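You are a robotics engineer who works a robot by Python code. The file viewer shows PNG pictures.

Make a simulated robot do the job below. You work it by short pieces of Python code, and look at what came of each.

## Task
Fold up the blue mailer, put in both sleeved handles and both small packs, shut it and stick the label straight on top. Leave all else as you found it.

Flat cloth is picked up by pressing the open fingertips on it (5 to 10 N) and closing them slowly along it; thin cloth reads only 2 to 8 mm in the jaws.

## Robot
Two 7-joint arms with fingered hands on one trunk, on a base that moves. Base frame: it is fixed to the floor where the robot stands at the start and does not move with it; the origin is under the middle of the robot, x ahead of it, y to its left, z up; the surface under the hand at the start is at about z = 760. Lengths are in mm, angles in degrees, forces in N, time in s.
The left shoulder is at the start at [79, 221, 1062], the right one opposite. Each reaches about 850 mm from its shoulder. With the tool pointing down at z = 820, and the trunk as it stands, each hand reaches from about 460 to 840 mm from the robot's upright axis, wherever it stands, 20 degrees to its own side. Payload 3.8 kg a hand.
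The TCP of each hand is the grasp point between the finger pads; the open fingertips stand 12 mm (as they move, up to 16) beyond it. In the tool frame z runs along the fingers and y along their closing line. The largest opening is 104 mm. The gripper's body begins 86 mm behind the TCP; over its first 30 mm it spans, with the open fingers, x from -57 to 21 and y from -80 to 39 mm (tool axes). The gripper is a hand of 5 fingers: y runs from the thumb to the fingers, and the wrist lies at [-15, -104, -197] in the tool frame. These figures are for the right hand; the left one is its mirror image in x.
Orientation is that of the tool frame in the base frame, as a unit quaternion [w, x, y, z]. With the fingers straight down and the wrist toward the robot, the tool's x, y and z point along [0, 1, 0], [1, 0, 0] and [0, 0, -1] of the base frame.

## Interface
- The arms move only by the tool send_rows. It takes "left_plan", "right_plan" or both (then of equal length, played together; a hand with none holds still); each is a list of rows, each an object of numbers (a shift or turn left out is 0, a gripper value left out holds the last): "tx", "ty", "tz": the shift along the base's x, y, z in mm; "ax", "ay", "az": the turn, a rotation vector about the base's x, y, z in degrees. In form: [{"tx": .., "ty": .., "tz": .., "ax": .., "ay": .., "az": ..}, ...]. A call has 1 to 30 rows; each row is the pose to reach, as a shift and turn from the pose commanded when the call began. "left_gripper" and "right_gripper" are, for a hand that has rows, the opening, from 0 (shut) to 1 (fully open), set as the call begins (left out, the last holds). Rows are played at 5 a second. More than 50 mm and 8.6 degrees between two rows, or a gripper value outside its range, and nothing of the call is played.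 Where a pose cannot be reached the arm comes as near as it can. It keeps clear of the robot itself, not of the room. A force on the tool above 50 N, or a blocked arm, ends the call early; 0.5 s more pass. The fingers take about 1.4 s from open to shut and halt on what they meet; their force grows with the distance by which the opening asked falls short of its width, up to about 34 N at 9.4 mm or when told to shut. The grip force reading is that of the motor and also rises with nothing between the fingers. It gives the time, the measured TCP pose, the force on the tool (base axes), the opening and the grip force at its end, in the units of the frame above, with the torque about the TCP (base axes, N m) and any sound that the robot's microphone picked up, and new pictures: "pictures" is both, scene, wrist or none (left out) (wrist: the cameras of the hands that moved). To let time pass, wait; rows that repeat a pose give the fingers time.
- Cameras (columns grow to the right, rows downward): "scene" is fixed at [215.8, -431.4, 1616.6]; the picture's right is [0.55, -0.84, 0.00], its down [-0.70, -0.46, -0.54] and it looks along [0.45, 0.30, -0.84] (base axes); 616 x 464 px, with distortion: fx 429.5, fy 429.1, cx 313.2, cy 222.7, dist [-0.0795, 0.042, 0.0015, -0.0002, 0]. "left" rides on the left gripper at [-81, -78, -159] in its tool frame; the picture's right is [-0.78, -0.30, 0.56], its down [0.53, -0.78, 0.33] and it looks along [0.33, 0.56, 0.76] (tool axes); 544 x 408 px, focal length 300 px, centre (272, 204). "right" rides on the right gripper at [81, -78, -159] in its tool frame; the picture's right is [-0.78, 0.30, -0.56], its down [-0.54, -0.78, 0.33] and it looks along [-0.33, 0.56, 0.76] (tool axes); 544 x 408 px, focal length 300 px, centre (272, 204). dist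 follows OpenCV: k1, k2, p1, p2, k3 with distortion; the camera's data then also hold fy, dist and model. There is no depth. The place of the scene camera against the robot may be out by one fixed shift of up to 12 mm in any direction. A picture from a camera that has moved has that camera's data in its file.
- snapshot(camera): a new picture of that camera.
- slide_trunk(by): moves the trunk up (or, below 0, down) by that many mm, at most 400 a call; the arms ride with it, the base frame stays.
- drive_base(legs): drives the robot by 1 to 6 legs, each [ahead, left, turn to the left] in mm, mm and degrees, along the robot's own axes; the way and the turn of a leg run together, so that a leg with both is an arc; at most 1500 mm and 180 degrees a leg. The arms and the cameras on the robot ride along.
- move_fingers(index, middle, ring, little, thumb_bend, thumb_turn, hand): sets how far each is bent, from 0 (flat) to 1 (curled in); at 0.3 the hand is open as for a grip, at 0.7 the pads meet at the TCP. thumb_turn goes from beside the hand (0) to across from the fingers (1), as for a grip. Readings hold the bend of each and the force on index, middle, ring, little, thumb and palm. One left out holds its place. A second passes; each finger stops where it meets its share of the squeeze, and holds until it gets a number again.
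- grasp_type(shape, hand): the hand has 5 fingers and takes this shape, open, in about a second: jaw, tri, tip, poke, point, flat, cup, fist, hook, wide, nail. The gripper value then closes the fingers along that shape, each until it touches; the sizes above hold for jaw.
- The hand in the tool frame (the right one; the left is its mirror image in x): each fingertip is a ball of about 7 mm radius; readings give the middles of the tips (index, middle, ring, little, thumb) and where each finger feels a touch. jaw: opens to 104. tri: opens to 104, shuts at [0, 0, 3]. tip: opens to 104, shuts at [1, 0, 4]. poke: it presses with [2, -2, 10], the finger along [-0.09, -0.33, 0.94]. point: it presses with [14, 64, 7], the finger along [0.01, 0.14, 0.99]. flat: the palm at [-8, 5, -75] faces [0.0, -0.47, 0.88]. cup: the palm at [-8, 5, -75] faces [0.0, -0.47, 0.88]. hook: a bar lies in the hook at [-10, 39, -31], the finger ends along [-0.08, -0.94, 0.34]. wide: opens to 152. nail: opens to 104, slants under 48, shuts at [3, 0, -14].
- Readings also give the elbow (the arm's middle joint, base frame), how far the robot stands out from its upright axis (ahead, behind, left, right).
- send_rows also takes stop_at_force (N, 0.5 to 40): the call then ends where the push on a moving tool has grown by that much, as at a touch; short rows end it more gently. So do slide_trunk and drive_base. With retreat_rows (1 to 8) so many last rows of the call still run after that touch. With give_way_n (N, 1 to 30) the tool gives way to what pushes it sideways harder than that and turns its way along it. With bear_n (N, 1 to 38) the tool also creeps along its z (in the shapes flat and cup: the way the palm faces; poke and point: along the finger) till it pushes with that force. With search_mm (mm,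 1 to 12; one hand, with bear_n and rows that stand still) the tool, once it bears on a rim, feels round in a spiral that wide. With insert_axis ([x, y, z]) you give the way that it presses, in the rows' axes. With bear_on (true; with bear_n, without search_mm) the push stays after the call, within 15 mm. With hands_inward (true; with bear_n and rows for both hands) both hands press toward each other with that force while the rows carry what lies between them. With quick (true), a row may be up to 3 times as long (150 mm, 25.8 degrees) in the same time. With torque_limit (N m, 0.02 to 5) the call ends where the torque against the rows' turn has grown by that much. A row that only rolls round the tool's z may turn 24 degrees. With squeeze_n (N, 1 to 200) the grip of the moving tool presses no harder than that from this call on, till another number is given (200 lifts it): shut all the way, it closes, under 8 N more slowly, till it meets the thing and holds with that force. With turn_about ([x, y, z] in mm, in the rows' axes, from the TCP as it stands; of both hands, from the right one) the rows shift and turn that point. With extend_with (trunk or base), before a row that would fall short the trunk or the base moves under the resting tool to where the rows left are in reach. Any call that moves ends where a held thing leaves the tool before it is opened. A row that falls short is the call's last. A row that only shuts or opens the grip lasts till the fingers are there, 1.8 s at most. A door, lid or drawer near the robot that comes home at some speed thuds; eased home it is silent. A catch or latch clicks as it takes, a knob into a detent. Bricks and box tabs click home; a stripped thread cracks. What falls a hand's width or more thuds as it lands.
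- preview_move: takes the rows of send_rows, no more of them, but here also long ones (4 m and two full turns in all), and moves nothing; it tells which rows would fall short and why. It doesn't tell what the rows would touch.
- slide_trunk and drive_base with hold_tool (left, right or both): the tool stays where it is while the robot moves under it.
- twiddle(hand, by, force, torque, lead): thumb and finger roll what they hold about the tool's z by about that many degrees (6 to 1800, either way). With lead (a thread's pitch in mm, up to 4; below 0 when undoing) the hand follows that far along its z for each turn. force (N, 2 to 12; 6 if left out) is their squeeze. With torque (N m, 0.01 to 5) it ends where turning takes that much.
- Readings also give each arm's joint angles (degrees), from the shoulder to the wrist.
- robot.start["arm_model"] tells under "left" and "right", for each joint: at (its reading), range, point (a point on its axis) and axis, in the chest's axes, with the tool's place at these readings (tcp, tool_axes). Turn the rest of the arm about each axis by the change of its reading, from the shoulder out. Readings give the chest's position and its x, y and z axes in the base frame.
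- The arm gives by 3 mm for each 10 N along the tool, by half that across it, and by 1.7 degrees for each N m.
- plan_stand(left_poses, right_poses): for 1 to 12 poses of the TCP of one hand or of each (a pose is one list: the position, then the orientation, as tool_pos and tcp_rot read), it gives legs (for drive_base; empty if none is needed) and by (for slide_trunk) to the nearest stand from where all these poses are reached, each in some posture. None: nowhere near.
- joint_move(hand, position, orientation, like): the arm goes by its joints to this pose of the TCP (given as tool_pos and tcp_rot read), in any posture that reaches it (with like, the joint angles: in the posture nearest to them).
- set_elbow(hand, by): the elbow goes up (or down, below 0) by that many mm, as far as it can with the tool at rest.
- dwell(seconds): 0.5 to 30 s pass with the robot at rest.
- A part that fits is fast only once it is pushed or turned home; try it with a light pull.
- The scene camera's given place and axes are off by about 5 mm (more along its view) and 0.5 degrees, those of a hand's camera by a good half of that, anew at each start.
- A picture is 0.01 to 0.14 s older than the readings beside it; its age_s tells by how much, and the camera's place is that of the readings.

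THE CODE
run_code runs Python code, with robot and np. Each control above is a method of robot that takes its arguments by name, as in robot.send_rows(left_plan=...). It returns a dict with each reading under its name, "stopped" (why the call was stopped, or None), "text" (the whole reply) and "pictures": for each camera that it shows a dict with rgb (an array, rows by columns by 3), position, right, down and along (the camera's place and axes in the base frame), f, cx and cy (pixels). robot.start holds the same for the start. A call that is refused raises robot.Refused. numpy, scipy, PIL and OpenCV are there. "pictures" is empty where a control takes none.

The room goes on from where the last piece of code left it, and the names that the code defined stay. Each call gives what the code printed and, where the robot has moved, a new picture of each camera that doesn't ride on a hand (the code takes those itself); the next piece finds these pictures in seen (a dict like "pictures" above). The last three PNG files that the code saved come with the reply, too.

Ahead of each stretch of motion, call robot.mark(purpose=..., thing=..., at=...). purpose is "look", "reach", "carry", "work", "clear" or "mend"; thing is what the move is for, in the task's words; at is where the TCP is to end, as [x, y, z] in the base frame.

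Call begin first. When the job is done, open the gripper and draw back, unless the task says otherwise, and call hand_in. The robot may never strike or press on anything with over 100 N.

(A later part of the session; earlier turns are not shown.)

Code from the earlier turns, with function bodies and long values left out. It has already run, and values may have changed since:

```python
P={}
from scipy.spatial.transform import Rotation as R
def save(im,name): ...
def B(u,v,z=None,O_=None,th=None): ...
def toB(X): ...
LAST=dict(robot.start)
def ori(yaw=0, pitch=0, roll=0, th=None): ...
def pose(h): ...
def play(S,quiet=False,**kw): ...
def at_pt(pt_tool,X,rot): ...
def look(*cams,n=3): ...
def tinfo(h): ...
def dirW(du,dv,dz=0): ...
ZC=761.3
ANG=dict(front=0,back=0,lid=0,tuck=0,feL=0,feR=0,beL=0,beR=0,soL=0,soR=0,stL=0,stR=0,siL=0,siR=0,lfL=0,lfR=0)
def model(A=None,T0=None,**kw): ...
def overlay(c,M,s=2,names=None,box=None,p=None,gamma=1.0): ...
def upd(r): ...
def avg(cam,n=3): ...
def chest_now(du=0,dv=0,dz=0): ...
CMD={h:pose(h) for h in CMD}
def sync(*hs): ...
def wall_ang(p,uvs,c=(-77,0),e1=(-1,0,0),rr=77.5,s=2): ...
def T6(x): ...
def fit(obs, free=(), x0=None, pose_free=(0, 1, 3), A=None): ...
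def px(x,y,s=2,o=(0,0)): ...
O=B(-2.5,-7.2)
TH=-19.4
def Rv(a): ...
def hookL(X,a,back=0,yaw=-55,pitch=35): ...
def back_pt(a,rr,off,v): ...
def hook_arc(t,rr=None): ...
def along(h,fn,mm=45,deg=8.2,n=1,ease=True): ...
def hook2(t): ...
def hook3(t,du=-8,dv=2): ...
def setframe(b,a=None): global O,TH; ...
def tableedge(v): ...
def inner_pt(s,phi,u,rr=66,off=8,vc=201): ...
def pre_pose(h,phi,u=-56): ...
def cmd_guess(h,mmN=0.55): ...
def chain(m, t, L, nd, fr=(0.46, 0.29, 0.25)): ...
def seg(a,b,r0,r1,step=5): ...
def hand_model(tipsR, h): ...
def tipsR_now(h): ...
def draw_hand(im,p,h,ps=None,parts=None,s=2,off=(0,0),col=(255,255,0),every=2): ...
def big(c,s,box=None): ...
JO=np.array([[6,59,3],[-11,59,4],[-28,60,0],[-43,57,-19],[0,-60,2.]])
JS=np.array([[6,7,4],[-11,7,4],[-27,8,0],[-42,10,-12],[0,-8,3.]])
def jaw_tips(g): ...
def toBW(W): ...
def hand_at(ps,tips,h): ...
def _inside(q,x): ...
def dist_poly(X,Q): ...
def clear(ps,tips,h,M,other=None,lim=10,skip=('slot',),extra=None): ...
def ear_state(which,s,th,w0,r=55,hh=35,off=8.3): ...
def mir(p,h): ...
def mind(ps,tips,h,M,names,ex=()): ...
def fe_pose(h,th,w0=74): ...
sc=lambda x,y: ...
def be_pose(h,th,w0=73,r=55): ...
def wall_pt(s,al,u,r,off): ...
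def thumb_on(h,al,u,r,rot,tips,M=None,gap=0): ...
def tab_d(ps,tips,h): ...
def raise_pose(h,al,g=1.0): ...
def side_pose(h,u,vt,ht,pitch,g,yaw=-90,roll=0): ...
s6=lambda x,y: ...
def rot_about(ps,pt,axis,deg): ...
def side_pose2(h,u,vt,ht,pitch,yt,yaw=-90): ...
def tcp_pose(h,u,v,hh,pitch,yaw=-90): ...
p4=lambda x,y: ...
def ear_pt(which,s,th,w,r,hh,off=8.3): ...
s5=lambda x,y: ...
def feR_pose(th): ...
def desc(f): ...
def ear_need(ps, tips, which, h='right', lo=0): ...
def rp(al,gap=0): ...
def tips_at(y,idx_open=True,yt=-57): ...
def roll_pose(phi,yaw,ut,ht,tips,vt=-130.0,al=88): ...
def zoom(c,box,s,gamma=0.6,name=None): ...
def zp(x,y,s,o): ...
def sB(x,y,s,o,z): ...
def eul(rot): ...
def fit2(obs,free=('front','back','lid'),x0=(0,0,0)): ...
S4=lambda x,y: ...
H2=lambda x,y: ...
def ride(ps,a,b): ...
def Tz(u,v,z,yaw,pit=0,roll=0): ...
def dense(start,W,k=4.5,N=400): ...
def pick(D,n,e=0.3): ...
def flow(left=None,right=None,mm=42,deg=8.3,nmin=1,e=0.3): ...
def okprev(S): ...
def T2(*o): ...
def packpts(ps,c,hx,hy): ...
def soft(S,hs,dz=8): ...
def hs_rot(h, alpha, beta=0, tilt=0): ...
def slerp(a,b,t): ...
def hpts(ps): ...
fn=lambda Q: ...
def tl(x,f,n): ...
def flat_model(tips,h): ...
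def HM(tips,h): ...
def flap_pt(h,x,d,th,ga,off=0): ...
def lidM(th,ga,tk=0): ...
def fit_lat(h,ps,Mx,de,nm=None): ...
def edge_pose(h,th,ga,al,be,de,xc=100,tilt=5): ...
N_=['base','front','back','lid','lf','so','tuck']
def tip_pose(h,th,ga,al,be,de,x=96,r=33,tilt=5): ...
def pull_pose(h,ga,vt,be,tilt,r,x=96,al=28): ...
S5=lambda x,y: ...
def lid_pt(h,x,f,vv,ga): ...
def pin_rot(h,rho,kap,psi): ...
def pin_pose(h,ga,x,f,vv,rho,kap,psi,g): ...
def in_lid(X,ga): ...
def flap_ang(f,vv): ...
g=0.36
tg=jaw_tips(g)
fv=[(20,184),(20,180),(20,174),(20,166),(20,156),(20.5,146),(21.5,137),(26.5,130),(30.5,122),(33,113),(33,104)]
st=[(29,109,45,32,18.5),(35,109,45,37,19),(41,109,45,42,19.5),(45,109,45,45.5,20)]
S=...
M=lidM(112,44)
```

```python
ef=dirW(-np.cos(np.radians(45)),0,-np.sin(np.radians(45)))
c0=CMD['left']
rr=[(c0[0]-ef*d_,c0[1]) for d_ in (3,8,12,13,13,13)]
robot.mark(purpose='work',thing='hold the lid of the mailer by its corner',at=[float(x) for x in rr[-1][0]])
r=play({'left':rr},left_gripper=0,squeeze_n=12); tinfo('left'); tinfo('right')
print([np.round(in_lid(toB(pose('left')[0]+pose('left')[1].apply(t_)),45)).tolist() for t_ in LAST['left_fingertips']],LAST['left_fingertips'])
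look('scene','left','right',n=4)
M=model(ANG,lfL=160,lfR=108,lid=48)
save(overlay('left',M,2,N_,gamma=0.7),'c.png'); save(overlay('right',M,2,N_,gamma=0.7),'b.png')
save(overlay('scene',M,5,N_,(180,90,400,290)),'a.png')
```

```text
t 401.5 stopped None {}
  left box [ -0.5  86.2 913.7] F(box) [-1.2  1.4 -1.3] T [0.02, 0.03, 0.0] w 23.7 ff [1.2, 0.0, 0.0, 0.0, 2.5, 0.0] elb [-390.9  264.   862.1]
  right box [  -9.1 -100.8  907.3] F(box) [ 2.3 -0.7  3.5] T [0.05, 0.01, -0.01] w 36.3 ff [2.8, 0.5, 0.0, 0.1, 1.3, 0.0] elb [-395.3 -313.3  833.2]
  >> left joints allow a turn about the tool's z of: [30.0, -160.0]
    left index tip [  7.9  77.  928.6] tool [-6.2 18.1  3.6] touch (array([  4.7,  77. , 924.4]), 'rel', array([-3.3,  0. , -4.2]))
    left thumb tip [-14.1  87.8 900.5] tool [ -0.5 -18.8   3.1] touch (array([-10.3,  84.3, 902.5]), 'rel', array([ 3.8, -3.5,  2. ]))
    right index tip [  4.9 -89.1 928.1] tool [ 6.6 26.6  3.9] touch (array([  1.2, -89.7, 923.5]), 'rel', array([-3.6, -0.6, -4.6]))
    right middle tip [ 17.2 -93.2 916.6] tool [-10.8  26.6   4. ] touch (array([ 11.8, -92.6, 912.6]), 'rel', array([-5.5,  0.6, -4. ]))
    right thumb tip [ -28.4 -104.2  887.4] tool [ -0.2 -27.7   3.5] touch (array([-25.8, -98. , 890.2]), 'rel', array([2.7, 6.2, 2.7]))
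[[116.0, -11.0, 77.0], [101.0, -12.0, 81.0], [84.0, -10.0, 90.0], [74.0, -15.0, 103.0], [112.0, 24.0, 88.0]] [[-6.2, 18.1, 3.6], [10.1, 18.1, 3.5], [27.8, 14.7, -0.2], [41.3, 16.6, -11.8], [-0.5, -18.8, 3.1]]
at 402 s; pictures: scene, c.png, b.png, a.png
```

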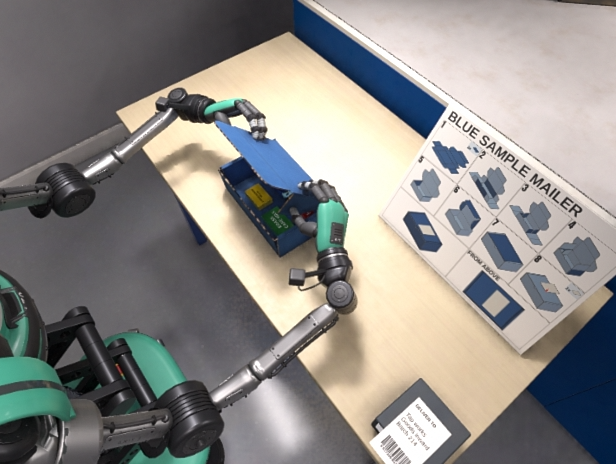

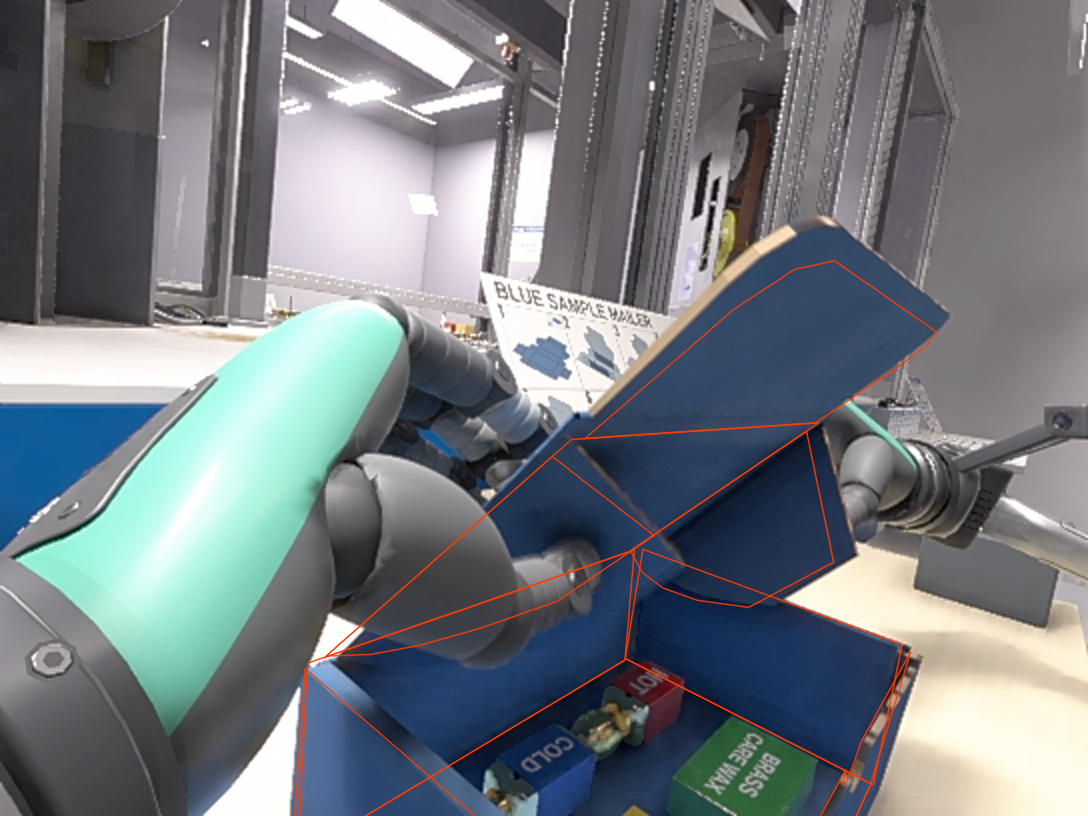

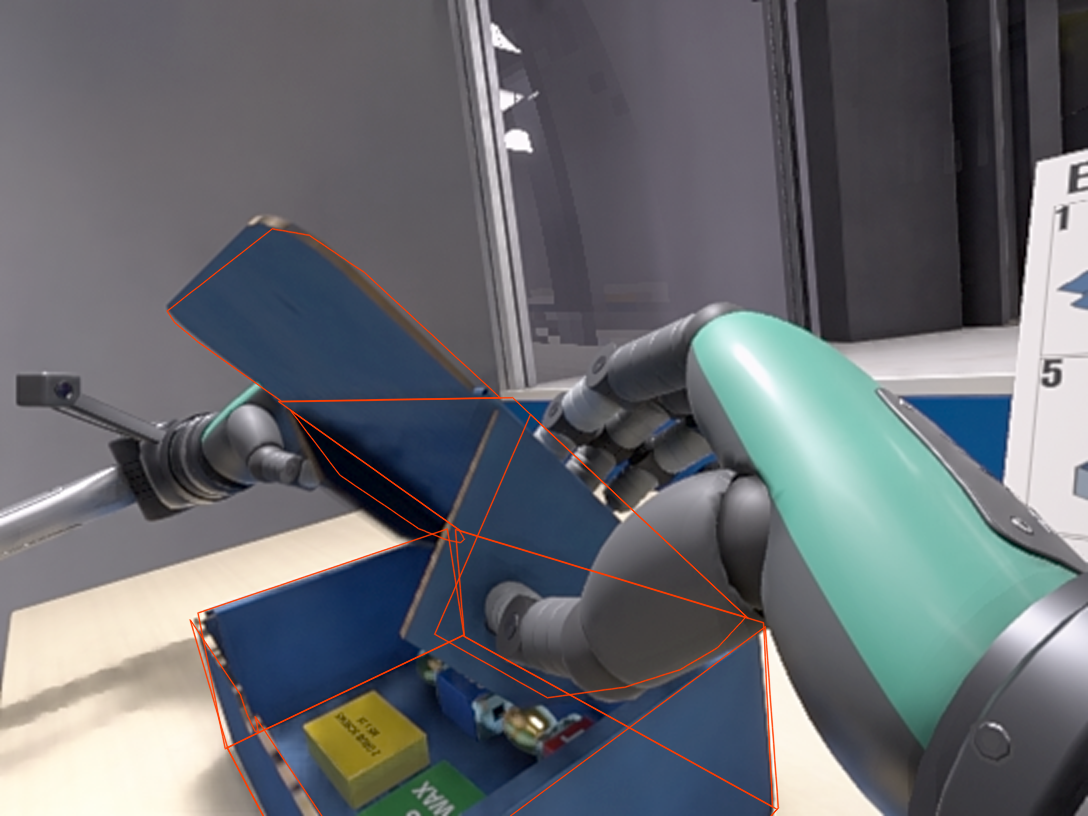

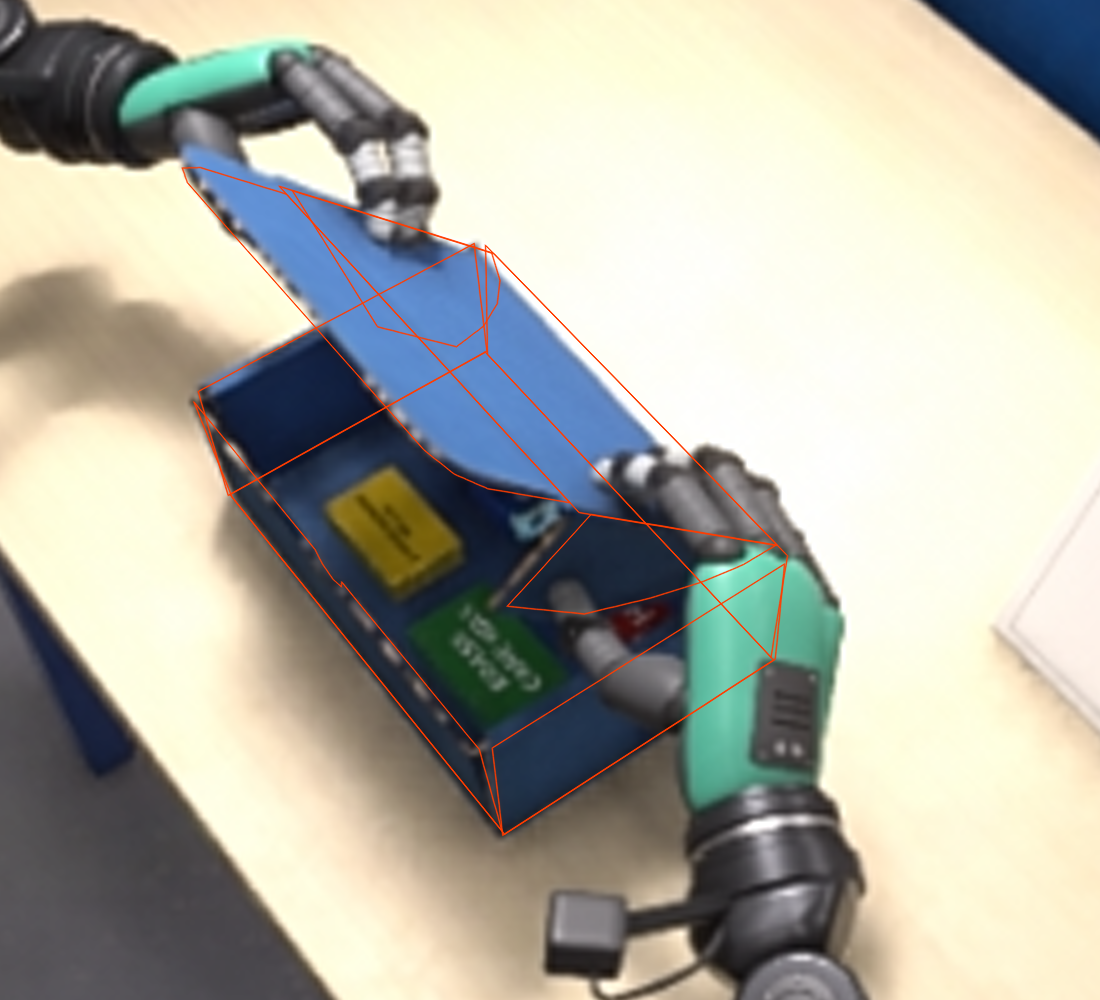

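```python
import inspect
print(ANG, JS, JO)
print(look('scene','left','right',n=2) is None)
print({k:LAST[k] for k in LAST if k.startswith(('left_','right_')) and 'joint' not in k})
```

```text
{'front': 86, 'back': 86, 'lid': 0.7, 'tuck': 0, 'feL': 90, 'feR': 90, 'beL': 90, 'beR': 90, 'soL': 89, 'soR': 89, 'stL': 95, 'stR': 93, 'siL': 86, 'siR': 88, 'lfL': 53, 'lfR': 55} [[  6.   7.   4.]
 [-11.   7.   4.]
 [-27.   8.   0.]
 [-42.  10. -12.]
 [  0.  -8.   3.]] [[  6.  59.   3.]
 [-11.  59.   4.]
 [-28.  60.   0.]
 [-43.  57. -19.]
 [  0. -60.   2.]]
True
{'left_tool_pos': [695.7, 43.3, 913.7], 'left_tcp_rot': [0.485, 0.799, 0.18, -0.307], 'left_force': [-0.7, 1.7, -1.3], 'left_ft_torque': [0.02, 0.03, 0.0], 'left_width': 23.7, 'left_grip_force': 4.9, 'left_shape': 'jaw', 'left_bend': [0.61, 0.62, 0.64, 0.64, 0.61, 1.0], 'left_finger forces': [1.2, 0.0, 0.0, 0.0, 2.5, 0.0], 'left_fingertips': [[-6.2, 18.1, 3.6], [10.1, 18.1, 3.5], [27.8, 14.7, -0.2], [41.3, 16.6, -11.8], [-0.5, -18.8, 3.1]], 'left_elbow': [387.3, 341.5, 862.1], 'right_tool_pos': [624.9, -130.0, 907.3], 'right_tcp_rot': [-0.123, 0.436, 0.693, 0.56], 'right_force': [1.9, -1.4, 3.5], 'right_ft_torque': [0.05, 0.01, -0.01], 'right_width': 36.3, 'right_grip_force': 0.0, 'right_shape': 'jaw', 'right_bend': [0.55, 0.56, 0.55, 0.55, 0.57, 1.0], 'right_finger forces': [2.8, 0.5, 0.0, 0.1, 1.3, 0.0], 'right_fingertips': [[6.6, 26.6, 3.9], [-10.8, 26.6, 4.0], [-27.1, 26.3, 0.7], [-42.3, 28.8, -11.8], [-0.2, -27.7, 3.5]], 'right_elbow': [189.9, -201.0, 833.2], 'left_still pressing with': 26, 'left_touch': [[-5.7, 13.0, 5.0], None, None, None, [0.0, -13.9, 5.7]], 'right_touch': [[6.0, 20.8, 4.9], [-9.4, 20.2, 5.9], None, None, [1.2, -22.5, 8.4]], 'right_still pressing with': 26, 'left_mean force': [-1.23, 0.73, -1.68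], 'right_mean force': [1.63, -2.32, 3.46]}
at 403 s; pictures: none, as the robot has not moved
```

```python
sp=P['scene']
M=lidM(155,44,0)
a=overlay('scene',M,4,('lid','tuck','front','so'),box=(170,50,400,260),gamma=0.8); save(a,'a.png')
save(overlay('left',M,2,('lid','tuck','lf','front','so'),gamma=0.7),'b.png')
save(overlay('right',M,2,('lid','tuck','lf','front','so'),gamma=0.7),'c.png')
```

```text
at 403 s; pictures: a.png, b.png, c.png
```

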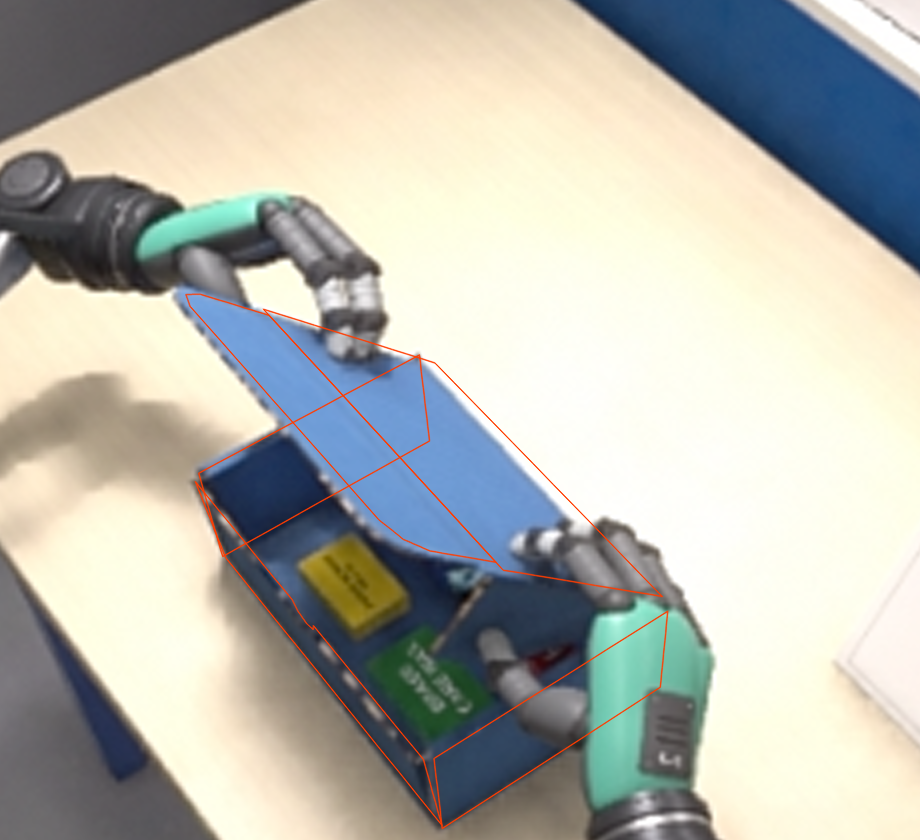

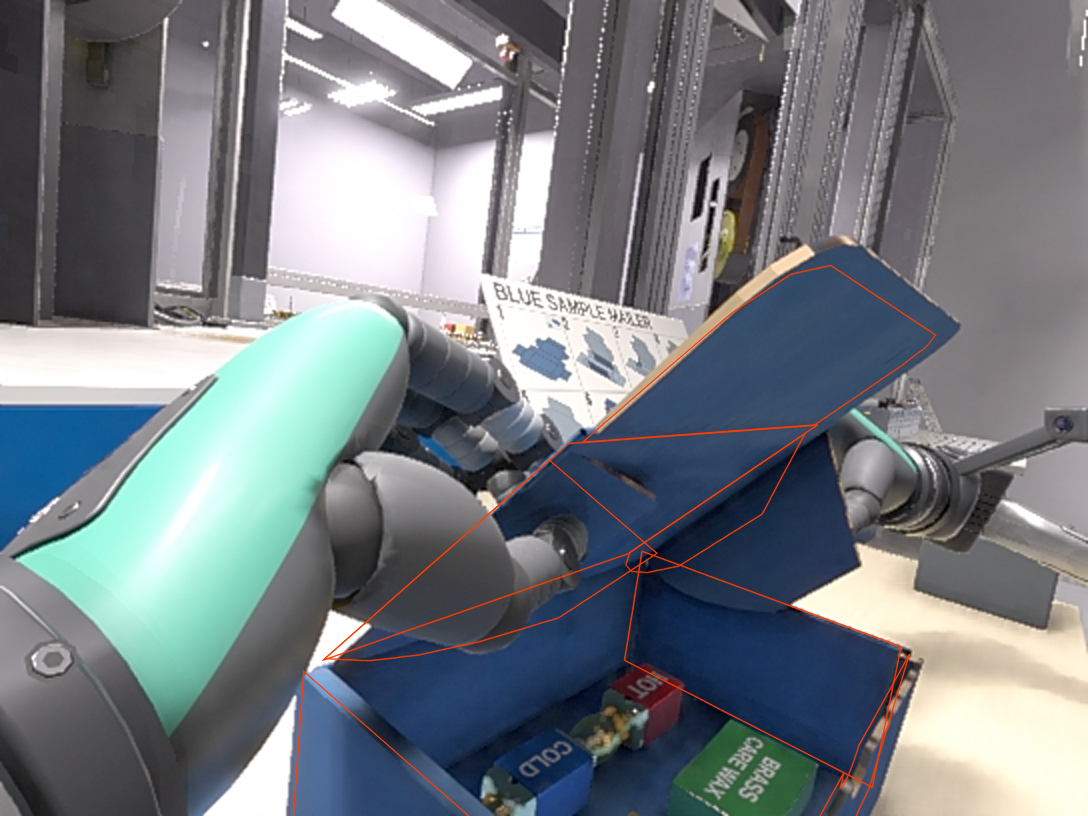

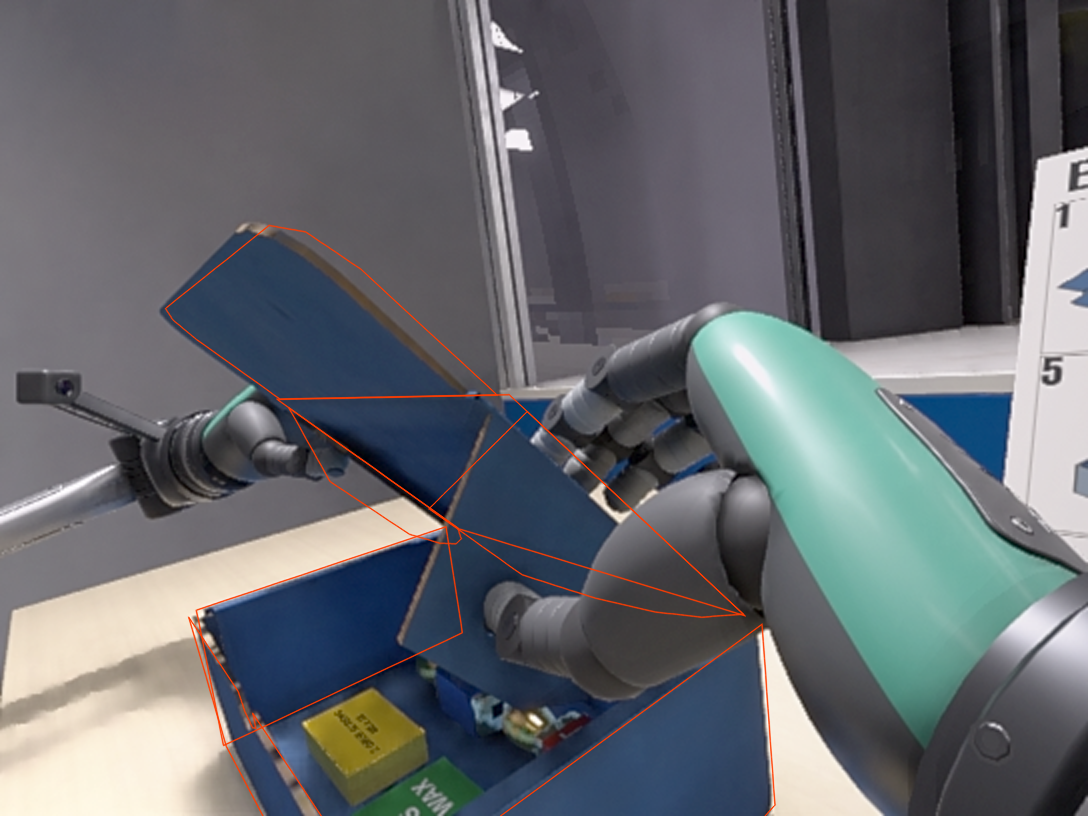

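```python
r=robot.snapshot(camera='left'); print(list(r.keys())); print(r['text'][:1800])
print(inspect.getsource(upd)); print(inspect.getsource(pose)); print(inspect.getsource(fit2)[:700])
```

```text
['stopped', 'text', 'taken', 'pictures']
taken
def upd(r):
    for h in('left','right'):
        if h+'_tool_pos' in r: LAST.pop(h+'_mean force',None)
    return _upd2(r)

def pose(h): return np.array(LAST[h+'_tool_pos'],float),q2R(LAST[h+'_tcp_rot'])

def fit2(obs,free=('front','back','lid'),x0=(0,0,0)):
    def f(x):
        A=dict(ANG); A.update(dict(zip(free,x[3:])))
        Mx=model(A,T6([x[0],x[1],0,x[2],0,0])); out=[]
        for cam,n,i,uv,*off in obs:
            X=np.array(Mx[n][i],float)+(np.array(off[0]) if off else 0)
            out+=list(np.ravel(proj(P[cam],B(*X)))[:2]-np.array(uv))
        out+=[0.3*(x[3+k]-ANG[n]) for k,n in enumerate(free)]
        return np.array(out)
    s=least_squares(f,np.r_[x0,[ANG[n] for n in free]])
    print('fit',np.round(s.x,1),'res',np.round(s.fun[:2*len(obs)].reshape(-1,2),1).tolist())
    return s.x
at 403 s; pictures: none, as the robot has not moved
```

```python
zoom('scene',(190,100,360,260),6,0.8,'a.png')
zoom('left',(240,100,490,360),4,0.6,'b.png')
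zoom('right',(60,90,400,340),3,0.6,'c.png')
```

```text
at 403 s; pictures: a.png, b.png, c.png
```

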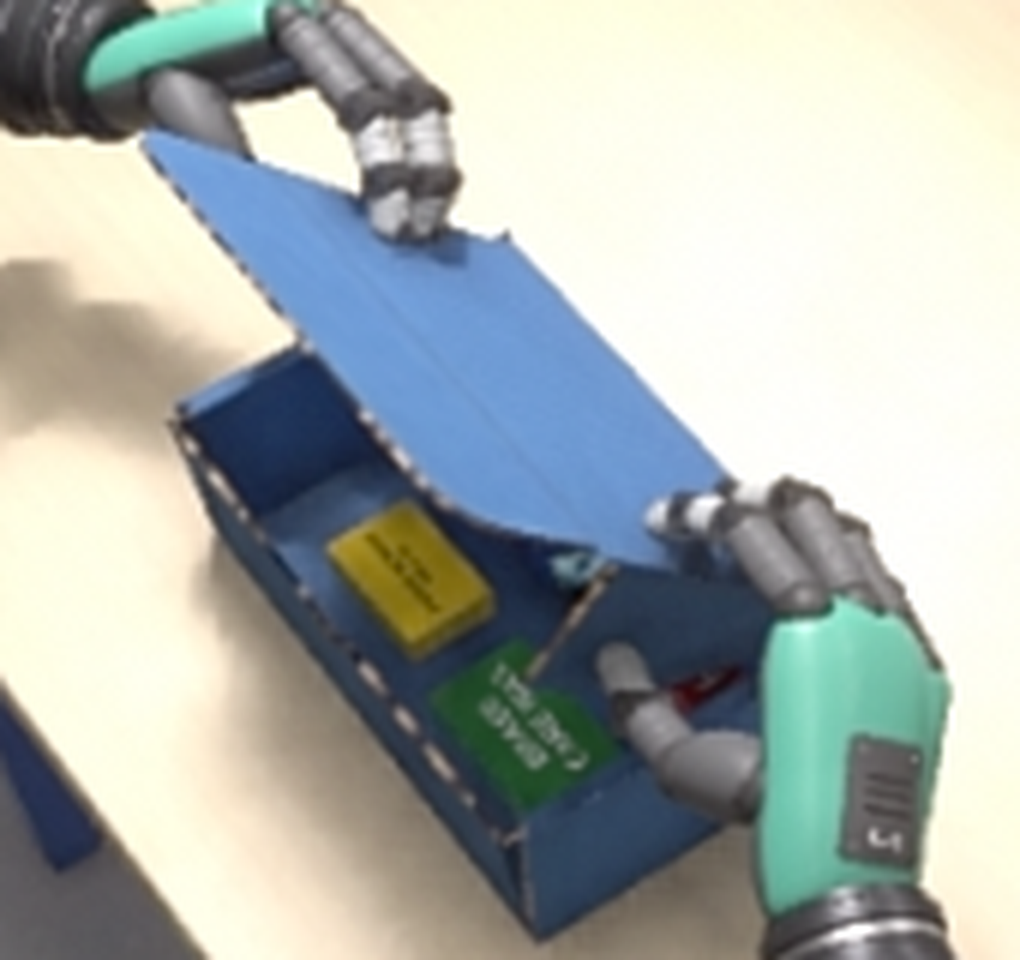

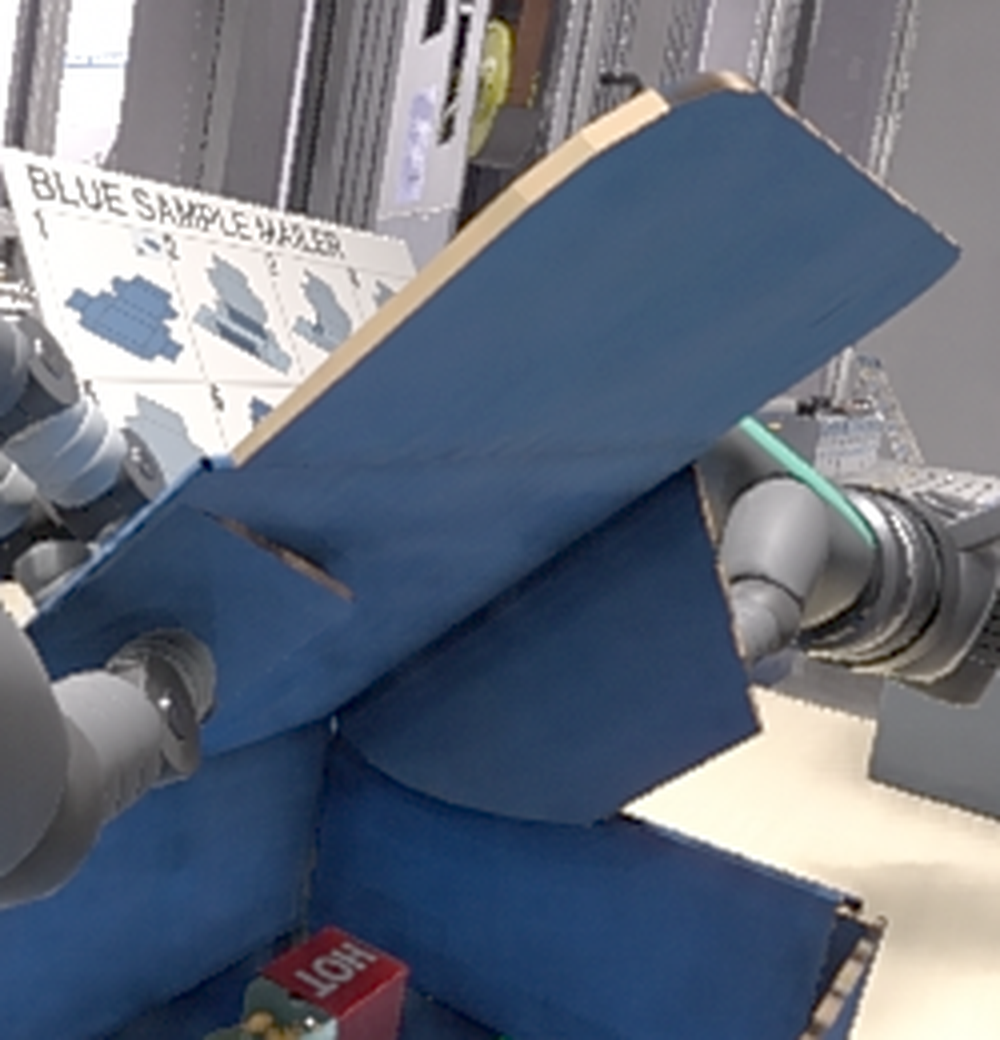

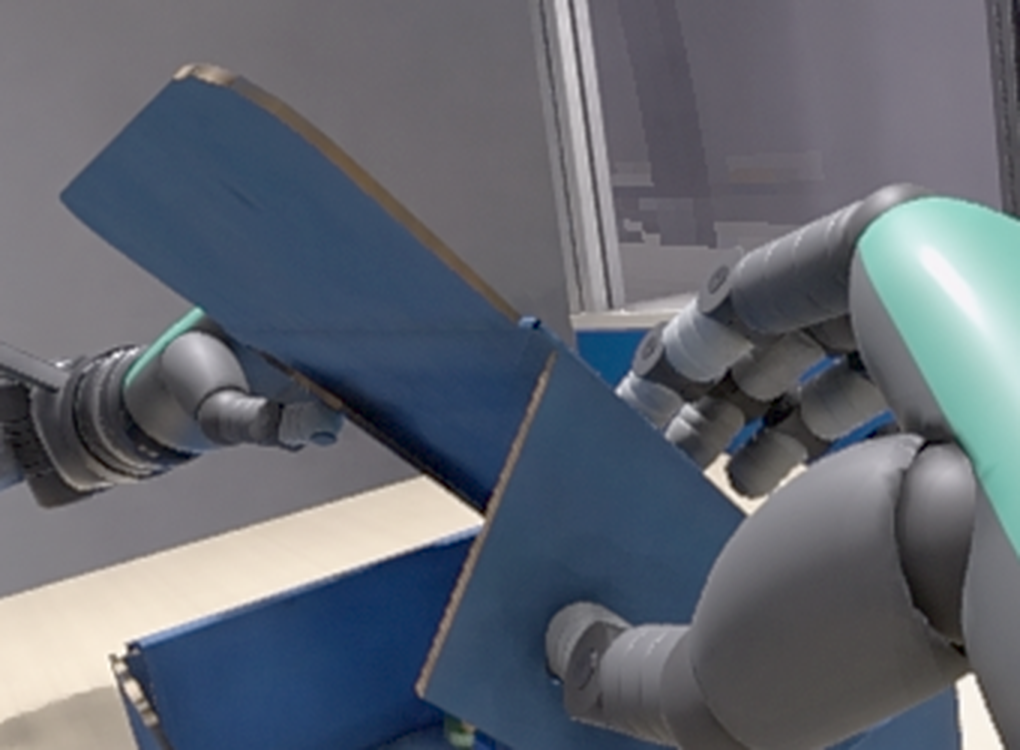

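```python
S6=lambda x,y: zp(x,y,6,(190,100)); L4=lambda x,y: zp(x,y,4,(240,100)); R3=lambda x,y: zp(x,y,3,(60,90))
pl,pr=P['left'],P['right']
for n,o in dict(lidR=[(pr,R3(533,322)),(pl,L4(705,455)),(sp,S6(612,560))],
   flapR_tip=[(pr,R3(420,693)),(pl,L4(760,730)),(sp,S6(530,675))],
   flapR_root=[(pr,R3(553,355)),(pl,L4(697,467)),(sp,S6(612,568))],
   lidL=[(pl,L4(208,462)),(sp,S6(268,172))],
   tuckL=[(pl,L4(720,78)),(sp,S6(143,143)),(pr,R3(62,197))],
   tuckR=[(pl,L4(960,250)),(pr,R3(180,72)),(sp,S6(445,503))],
   ).items():
    X,res=T2(*o); print(n,X,res,'in lid44',in_lid(X,44).round(1))
obs=[('scene','front',1,S6(515,838)),('scene','front',6,S6(173,418)),('scene','base',0,S6(538,940)),('scene','back',2,S6(507,235)),
     ('scene','lid',1,S6(612,560)),('right','lid',1,R3(533,322)),('left','lid',2,L4(208,462))]
ANG0=dict(ANG); ANG['lid']=48
x=fit2(obs,('front','back','lid'))
```

```text
lidR [ -29.8 -108.6  946.7] 1.1 in lid44 [155.7   5.6 108.6]
flapR_tip [-56.1 -92.5 882.5] 1.3 in lid44 [127.8  69.1  92.5]
flapR_root [ -28.4 -109.1  941.7] 1.0 in lid44 [151.1   8.1 109.1]
lidL [-25.1 107.5 948.6] 1.6 in lid44 [153.8   0.9 107.5]
tuckL [-72.9  95.2 998.8] 2.8 in lid44 [223.1   0.5  95.2]
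tuckR [-78.2 -92.6 998.6] 4.1 in lid44 [226.7   4.4  92.6]
fit [-7.1 10.3  1.1 87.6 88.8 43.6] res [[-3.7, -2.2], [19.9, 28.6], [-3.0, -1.7], [-4.7, -0.8], [-1.9, -3.8], [-2.3, -3.9], [-3.5, 4.7]]
at 403 s; pictures: none, as the robot has not moved
```

```python
obs=[('scene','front',1,S6(515,838)),('scene','front',7,S6(173,418)),('scene','base',0,S6(538,940)),('scene','back',2,S6(507,235)),
     ('scene','lid',1,S6(612,560)),('right','lid',1,R3(533,322)),('left','lid',2,L4(208,462)),('left','front',1,L4(880,920)),('right','front',7,R3(113,660)),('left','back',1,L4(332,718)),('right','back',2,R3(484,520))]
x=fit2(obs,('front','back','lid'))
print('front top R',T2((sp,S6(515,838)),(pl,L4(880,920))),'front top L',T2((sp,S6(173,418)),(pr,R3(113,660))))
print('back top L',T2((sp,S6(507,235)),(pr,R3(484,520))))
print('side R top front',T2((pl,L4(858,903)),(sp,S6(528,822))),'side L top front',T2((pr,R3(133,645)),(sp,S6(183,408))))
```

```text
fit [-2.4  0.1 -1.3 86.9 91.5 41.2] res [[-2.2, 0.3], [-0.1, -0.2], [-1.3, 0.6], [0.4, 1.3], [-0.8, 0.4], [0.9, -2.3], [-0.7, 2.9], [-1.7, -1.0], [-2.6, -2.9], [2.0, -1.4], [1.3, 1.5]]
front top R (array([ -84.9, -118.3,  838.3]), np.float64(2.8)) front top L (array([-79.2, 123.9, 833.2]), np.float64(0.4))
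back top L (array([ 75.8, 119.7, 840.3]), np.float64(0.6))
side R top front (array([ -79.1, -117.3,  841.1]), np.float64(3.5)) side L top front (array([-73.2, 123.7, 836. ]), np.float64(1.5))
at 403 s; pictures: none, as the robot has not moved
```

```python
print(O,TH)
print({n:len(Q) for n,Q in HM(jaw_tips(0.04),'right').items()})
```

```text
[667.3 -38.1] -19.564683331128034
{'index': 20, 'palmindex': 18, 'middle': 21, 'palmmiddle': 18, 'ring': 20, 'palmring': 18, 'little': 18, 'palmlittle': 16, 'thumb': 16, 'thenar': 6, 'wrist': 14, 'cam': 18}
at 403 s; pictures: none, as the robot has not moved
```

```python
setframe([-2.4,0.1,0,-1.3],dict(front=87,back=91))
HU,HH=75.7,77.5
for h in CMD: print(h,toB(CMD[h][0]),eul(CMD[h][1]))
GA0=43
for h in ('left','right'):
    g=0.06 if h=='left' else 0.36
    print(h,[in_lid(toB(CMD[h][0]+CMD[h][1].apply(mir(t,h))),GA0).round(0).tolist() for t in jaw_tips(g)])
def tuck_fr(ga,tt):
    g=np.radians(ga); p=np.radians(ga+tt)
    C=np.array([HU-149.5*np.sin(g),0,ZC+HH+149.5*np.cos(g)]); return C,np.array([-np.sin(p),0,np.cos(p)]),np.array([np.cos(p),0,np.sin(p)])
GB=0.04
def tuck_pose(ga,tt,r,v,rot,gap=0):
    C,d,n=tuck_fr(ga,tt); tips=jaw_tips(GB)
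    X=C+r*d+7.8*n+[0,v,0]; ps=at_pt(tips[0],X,rot)
    Hd=hand_at(ps,tips,'right'); A=np.vstack(list(Hd.values())); nm=np.concatenate([[k]*len(Q) for k,Q in Hd.items()])
    rr=(A[:,:3]-C)@d; hh=(A[:,:3]-C)@n-A[:,3]-0.8; ok=(rr>0)&(rr<73)&(abs(A[:,1])<107); i=np.where(ok)[0][hh[ok].argmin()]
    X=X+(gap-hh[i])*n
    return at_pt(tips[0],X,rot),(nm[i],round(rr[i]),round(hh[i],1))
def left_at(ga,dk=0):
    # left pose carried round the lid hinge
    ax=R.from_euler('z',TH,degrees=True).apply([0,-1,0]); Rr=R.from_rotvec(ax*np.radians(ga-GA0)); H0=B(HU,0,ZC+HH)
    return (H0+Rr.apply(LEFT0[0]-H0),Rr*LEFT0[1])
LEFT0=CMD['left']
Ltips=mir(jaw_tips(0.06),'left')
sched=[(43,0,56,(70,30,0)),(43,20,55,(62,32,0)),(43,40,54,(54,36,0)),(43,60,52,(46,41,0)),(43,80,49,(38,46,0)),(43,103,46,(30,52,0)),(56,103,45,(26,58,0)),(70,103,40,(24,62,0))]
for ga,tt,r_,o in sched:
    ps,inf=tuck_pose(ga,tt,r_,20,ori(*o)); M=lidM(110,ga,tt)
    oth=hand_at(left_at(ga),jaw_tips(0.06),'left')
    print(ga,tt,toB(ps[0]),inf,'|',clear(ps,jaw_tips(GB),'right',M,oth,lim=14),'| wrist',toB(ps[0]+ps[1].apply([-15,-104,-197])))
```

```text
frame [665.  -37.2] -20.86
left [ -0.2  84.9 914. ] yaw -70.1 pitch 63.0 xz -41.2
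right [ -3.1 -99.3 902.7] yaw 72.7 pitch 63.0 xz 41.2
left [[112.0, -4.0, 77.0], [95.0, -5.0, 82.0], [81.0, -8.0, 89.0], [70.0, -14.0, 104.0], [106.0, 16.0, 85.0]]
right [[106.0, -9.0, 88.0], [89.0, -11.0, 91.0], [74.0, -14.0, 98.0], [63.0, -19.0, 115.0], [99.0, 41.0, 104.0]]
43 0 [-51.7   8.7 997.8] (np.str_('thumb'), 50, np.float64(-6.6)) | tuck:thumb 0 | wrist [-102.  -173.6 1116.4]
43 20 [-66.5   8.5 987.5] (np.str_('thumb'), 53, np.float64(-10.0)) | tuck:thumb 0 | wrist [-143.7 -168.6 1099.4]
43 40 [-78.3   8.6 971.7] (np.str_('thumb'), 57, np.float64(-11.4)) | tuck:thumb 0 | wrist [-183.7 -161.9 1069.9]
43 60 [-83.3   9.  951.4] (np.str_('thumb'), 61, np.float64(-10.6)) | tuck:thumb -0 | wrist [-216.8 -150.8 1031.9]
43 80 [-79.2   9.6 930.5] (np.str_('ring'), 31, np.float64(-7.5)) | tuck:ring -0 | wrist [-238.6 -133.9  992.6]
43 103 [-71.6  10.4 915.5] (np.str_('ring'), 35, np.float64(-10.4)) | tuck:ring -0 | wrist [-254.  -112.2  954.8]
56 103 [-86.1  11.  881.3] (np.str_('ring'), 38, np.float64(-10.4)) | tuck:ring -0 | wrist [-279.2  -99.9  897.5]
70 103 [-92.5  11.4 846.3] (np.str_('ring'), 36, np.float64(-10.6)) | front:thumb 5 lid:ring 9 tuck:ring -0 | wrist [-289.9  -92.9  847. ]
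at 403 s; pictures: none, as the robot has not moved
```

```python
for ga in (43,55,62,67,70,73):
    M=lidM(110,ga,103); M.pop('lid');M.pop('lfL')
    ps=left_at(ga)
    print(ga,toB(ps[0]),clear(ps,jaw_tips(0.1),'left',M,lim=25),'| open .3:',clear(ps,jaw_tips(0.25),'left',M,lim=12))
sched=[(43,0,58,(62,18,0)),(43,20,56,(52,22,0)),(43,40,53,(41,28,0)),(43,60,50,(30,36,0)),(43,80,47,(20,45,0)),(43,104,44,(13,53,0)),(55,104,42,(12,60,0)),(67,104,38,(12,66,0))]
for ga,tt,r_,o in sched:
    ps,inf=tuck_pose(ga,tt,r_,25,ori(*o)); M=lidM(110,ga,tt)
    oth=hand_at(left_at(ga),jaw_tips(0.06),'left')
    print(ga,tt,toB(ps[0]),inf,'|',clear(ps,jaw_tips(GB),'right',M,oth,lim=25),'| wrist',toB(ps[0]+ps[1].apply([-15,-104,-197])))
```

```text
43 [ -0.2  84.9 914. ] tuck:thumb 18 | open .3: 
55 [-14.2  84.9 896.6] tuck:thumb 18 | open .3: 
62 [-20.6  84.9 885.2] tuck:thumb 18 feL:thumb 24 soL:thumb 20 stL:thumb 20 siL:thumb 21 | open .3: 
67 [-24.2  84.9 876.6] tuck:thumb 18 feL:thumb 14 soL:thumb 9 stL:thumb 9 siL:thumb 11 | open .3: feL:thumb 11 soL:thumb 7 stL:thumb 7 siL:thumb 7
70 [-26.1  84.9 871.3] tuck:thumb 18 feL:thumb 8 soL:thumb 3 stL:thumb 3 siL:thumb 4 | open .3: feL:thumb 4 soL:thumb 0 stL:thumb 0 siL:thumb 1
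73 [-27.6  84.9 865.9] front:thumb 24 tuck:thumb 18 feL:thumb 2 soL:thumb -3 stL:thumb -3 siL:thumb -2 table:wrist 23 | open .3: feL:thumb -2 soL:thumb -6 stL:thumb -6 siL:thumb -5
43 0 [ -54.8   13.5 1001.2] (np.str_('thumb'), 57, np.float64(-6.4)) | tuck:thumb 0 | wrist [-116.5 -134.6 1156.4]
43 20 [-69.9  13.5 988.8] (np.str_('thumb'), 59, np.float64(-9.0)) | tuck:thumb 0 | wrist [-162.9 -129.9 1132.5]
43 40 [-80.3  14.  971.2] (np.str_('thumb'), 61, np.float64(-9.7)) | tuck:thumb 0 | wrist [-209.5 -118.2 1096.3]
43 60 [-84.   15.  950.4] (np.str_('thumb'), 63, np.float64(-8.2)) | tuck:thumb -0 | wrist [-249.6  -98.  1048.6]
43 80 [-79.3  16.2 929.7] (np.str_('thumb'), 64, np.float64(-5.1)) | tuck:thumb -0 | wrist [-274.2  -70.7  995.5]
43 104 [-66.8  17.2 912.5] (np.str_('middle'), 42, np.float64(-3.5)) | lid:ring 19 tuck:middle -0 | wrist [-277.7  -46.9  948. ]
55 104 [-79.   17.5 883.6] (np.str_('middle'), 41, np.float64(-3.6)) | lid:ring 16 tuck:middle -0 | wrist [-293.7  -43.5  892. ]
67 104 [-85.2  17.6 854.8] (np.str_('middle'), 37, np.float64(-3.8)) | front:thumb -0 lid:ring 11 tuck:middle -0 | wrist [-299.5  -43.3  839.9]
at 403 s; pictures: none, as the robot has not moved
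```

```python
VT=40
p0,r0=CMD['right']
W1=(p0-r0.apply([0,0,42])+np.array([0,0,5]),r0)
A0,_=tuck_pose(43,0,50,VT,ori(62,18,0),gap=8)
A1,_=tuck_pose(43,0,50,-70,slerp(r0,ori(62,18,0),0.7) if 'slerp' in globals() else None,gap=25)
W2=(B(-22,-150,975),slerp(r0,ori(62,18,0),0.3))
S=flow(right=[W1,W2],mm=36)
M=lidM(92,43,0)
for ps in S['right']: print(toB(ps[0]),clear(ps,jaw_tips(0.36),'right',M,lim=15))
okprev(S)
print(toB(A1[0]),toB(A0[0]))
```

```text
[  -0.8 -128.8  914. ] lid:index 12 lfR:index 12
[ -10.8 -144.5  941.9] 
[ -18.  -148.3  961.7] 
[ -22. -150.  975.] 
4 rows: every row is in reach
[ -28.4  -81.3 1012. ] [ -43.5   28.5 1000.8]
at 403 s; pictures: scene
```

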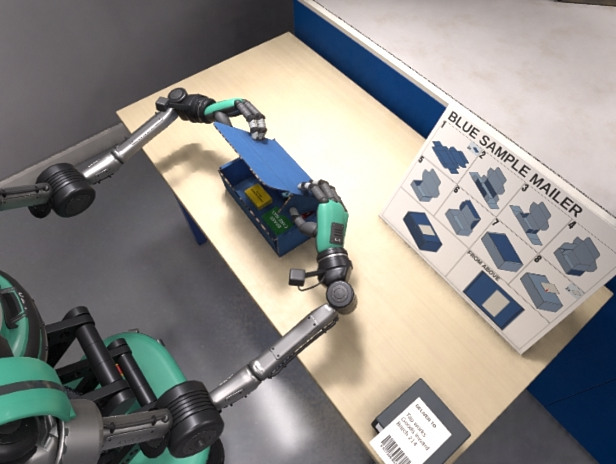

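```python
robot.mark(purpose='reach',thing='tuck flap of the blue mailer lid',at=A0[0].round(0).tolist())
r=play(S); print(r['left_width'],r['left_finger forces'],r['left_fingertips'])
if not r['stopped'] and r['left_finger forces'][4]>3:
    S=flow(right=[A1,A0],mm=40)
    M=lidM(92,43,0)
    for ps in S['right']: print(toB(ps[0]),clear(ps,jaw_tips(0.2),'right',M,lim=15))
    if okprev(S):
        r=play(S,right_gripper=GB,squeeze_n=200)
look('scene','left','right',n=2); sp=P['scene']
M=lidM(110,43,0)
save(overlay('scene',M,4,('lid','tuck','front','so'),box=(170,20,400,260),gamma=0.8),'a.png')
save(overlay('left',M,2,('lid','tuck','front','so'),gamma=0.7),'b.png')
save(overlay('right',M,2,('lid','tuck','front','so'),gamma=0.7),'c.png')
```

```text
t 404.0 stopped None {}
  left box [ -1.3  86.4 913.7] F(box) [-0.3 -1.   3. ] T [-0.01, -0.05, 0.0] w 8.8 ff [5.4, 2.6, 0.9, 0.0, 6.9, 0.0] elb [-391.8  252.9  859.8]
  right box [ -24.  -151.   975.9] F(box) [ 0.3 -0.3  0.3] T [-0.01, 0.02, 0.02] w 36.4 ff [0.0, 0.0, 0.0, 0.1, 0.0, 0.0] elb [-368.2 -380.7  875.4]
  >> right joints allow a turn about the tool's z of: [180.0, -70.0]
8.8 [5.4, 2.6, 0.9, 0.0, 6.9, 0.0] [[-5.1, 10.2, 3.7], [11.3, 10.2, 2.2], [26.8, 9.4, -1.2], [42.4, 7.8, -11.9], [-0.2, -8.4, 1.9]]
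[ -22.8 -137.8  987.7] 
[ -24.3 -119.9 1000.9] 
[ -26.9  -94.8 1010.6] 
[ -30.5  -63.5 1011.9] 
[ -35.   -29.7 1010.4] tuck:thumb 15
[ -39.5    1.9 1006.5] tuck:thumb 10
[ -43.5   28.5 1000.8] tuck:thumb 4
7 rows: every row is in reach
t 405.8 stopped None {}
  left box [ -1.3  86.4 913.6] F(box) [ 0.5 -0.5  2.5] T [-0.01, 0.0, 0.02] w 8.6 ff [5.5, 2.8, 0.9, 0.1, 7.1, 0.0] elb [-392.3  255.6  858.6]
  right box [ -45.6   28.3 1002.6] F(box) [ 0.8 -0.1  0.3] T [0.0, 0.02, 0.0] w 5.2 ff [0.1, 0.1, 0.1, 0.0, 0.0, 0.0] elb [-293.9 -308.5  965.4]
  >> right joints allow a turn about the tool's z of: [160.0, -70.0]
at 406 s; pictures: scene, a.png, b.png, c.png
```

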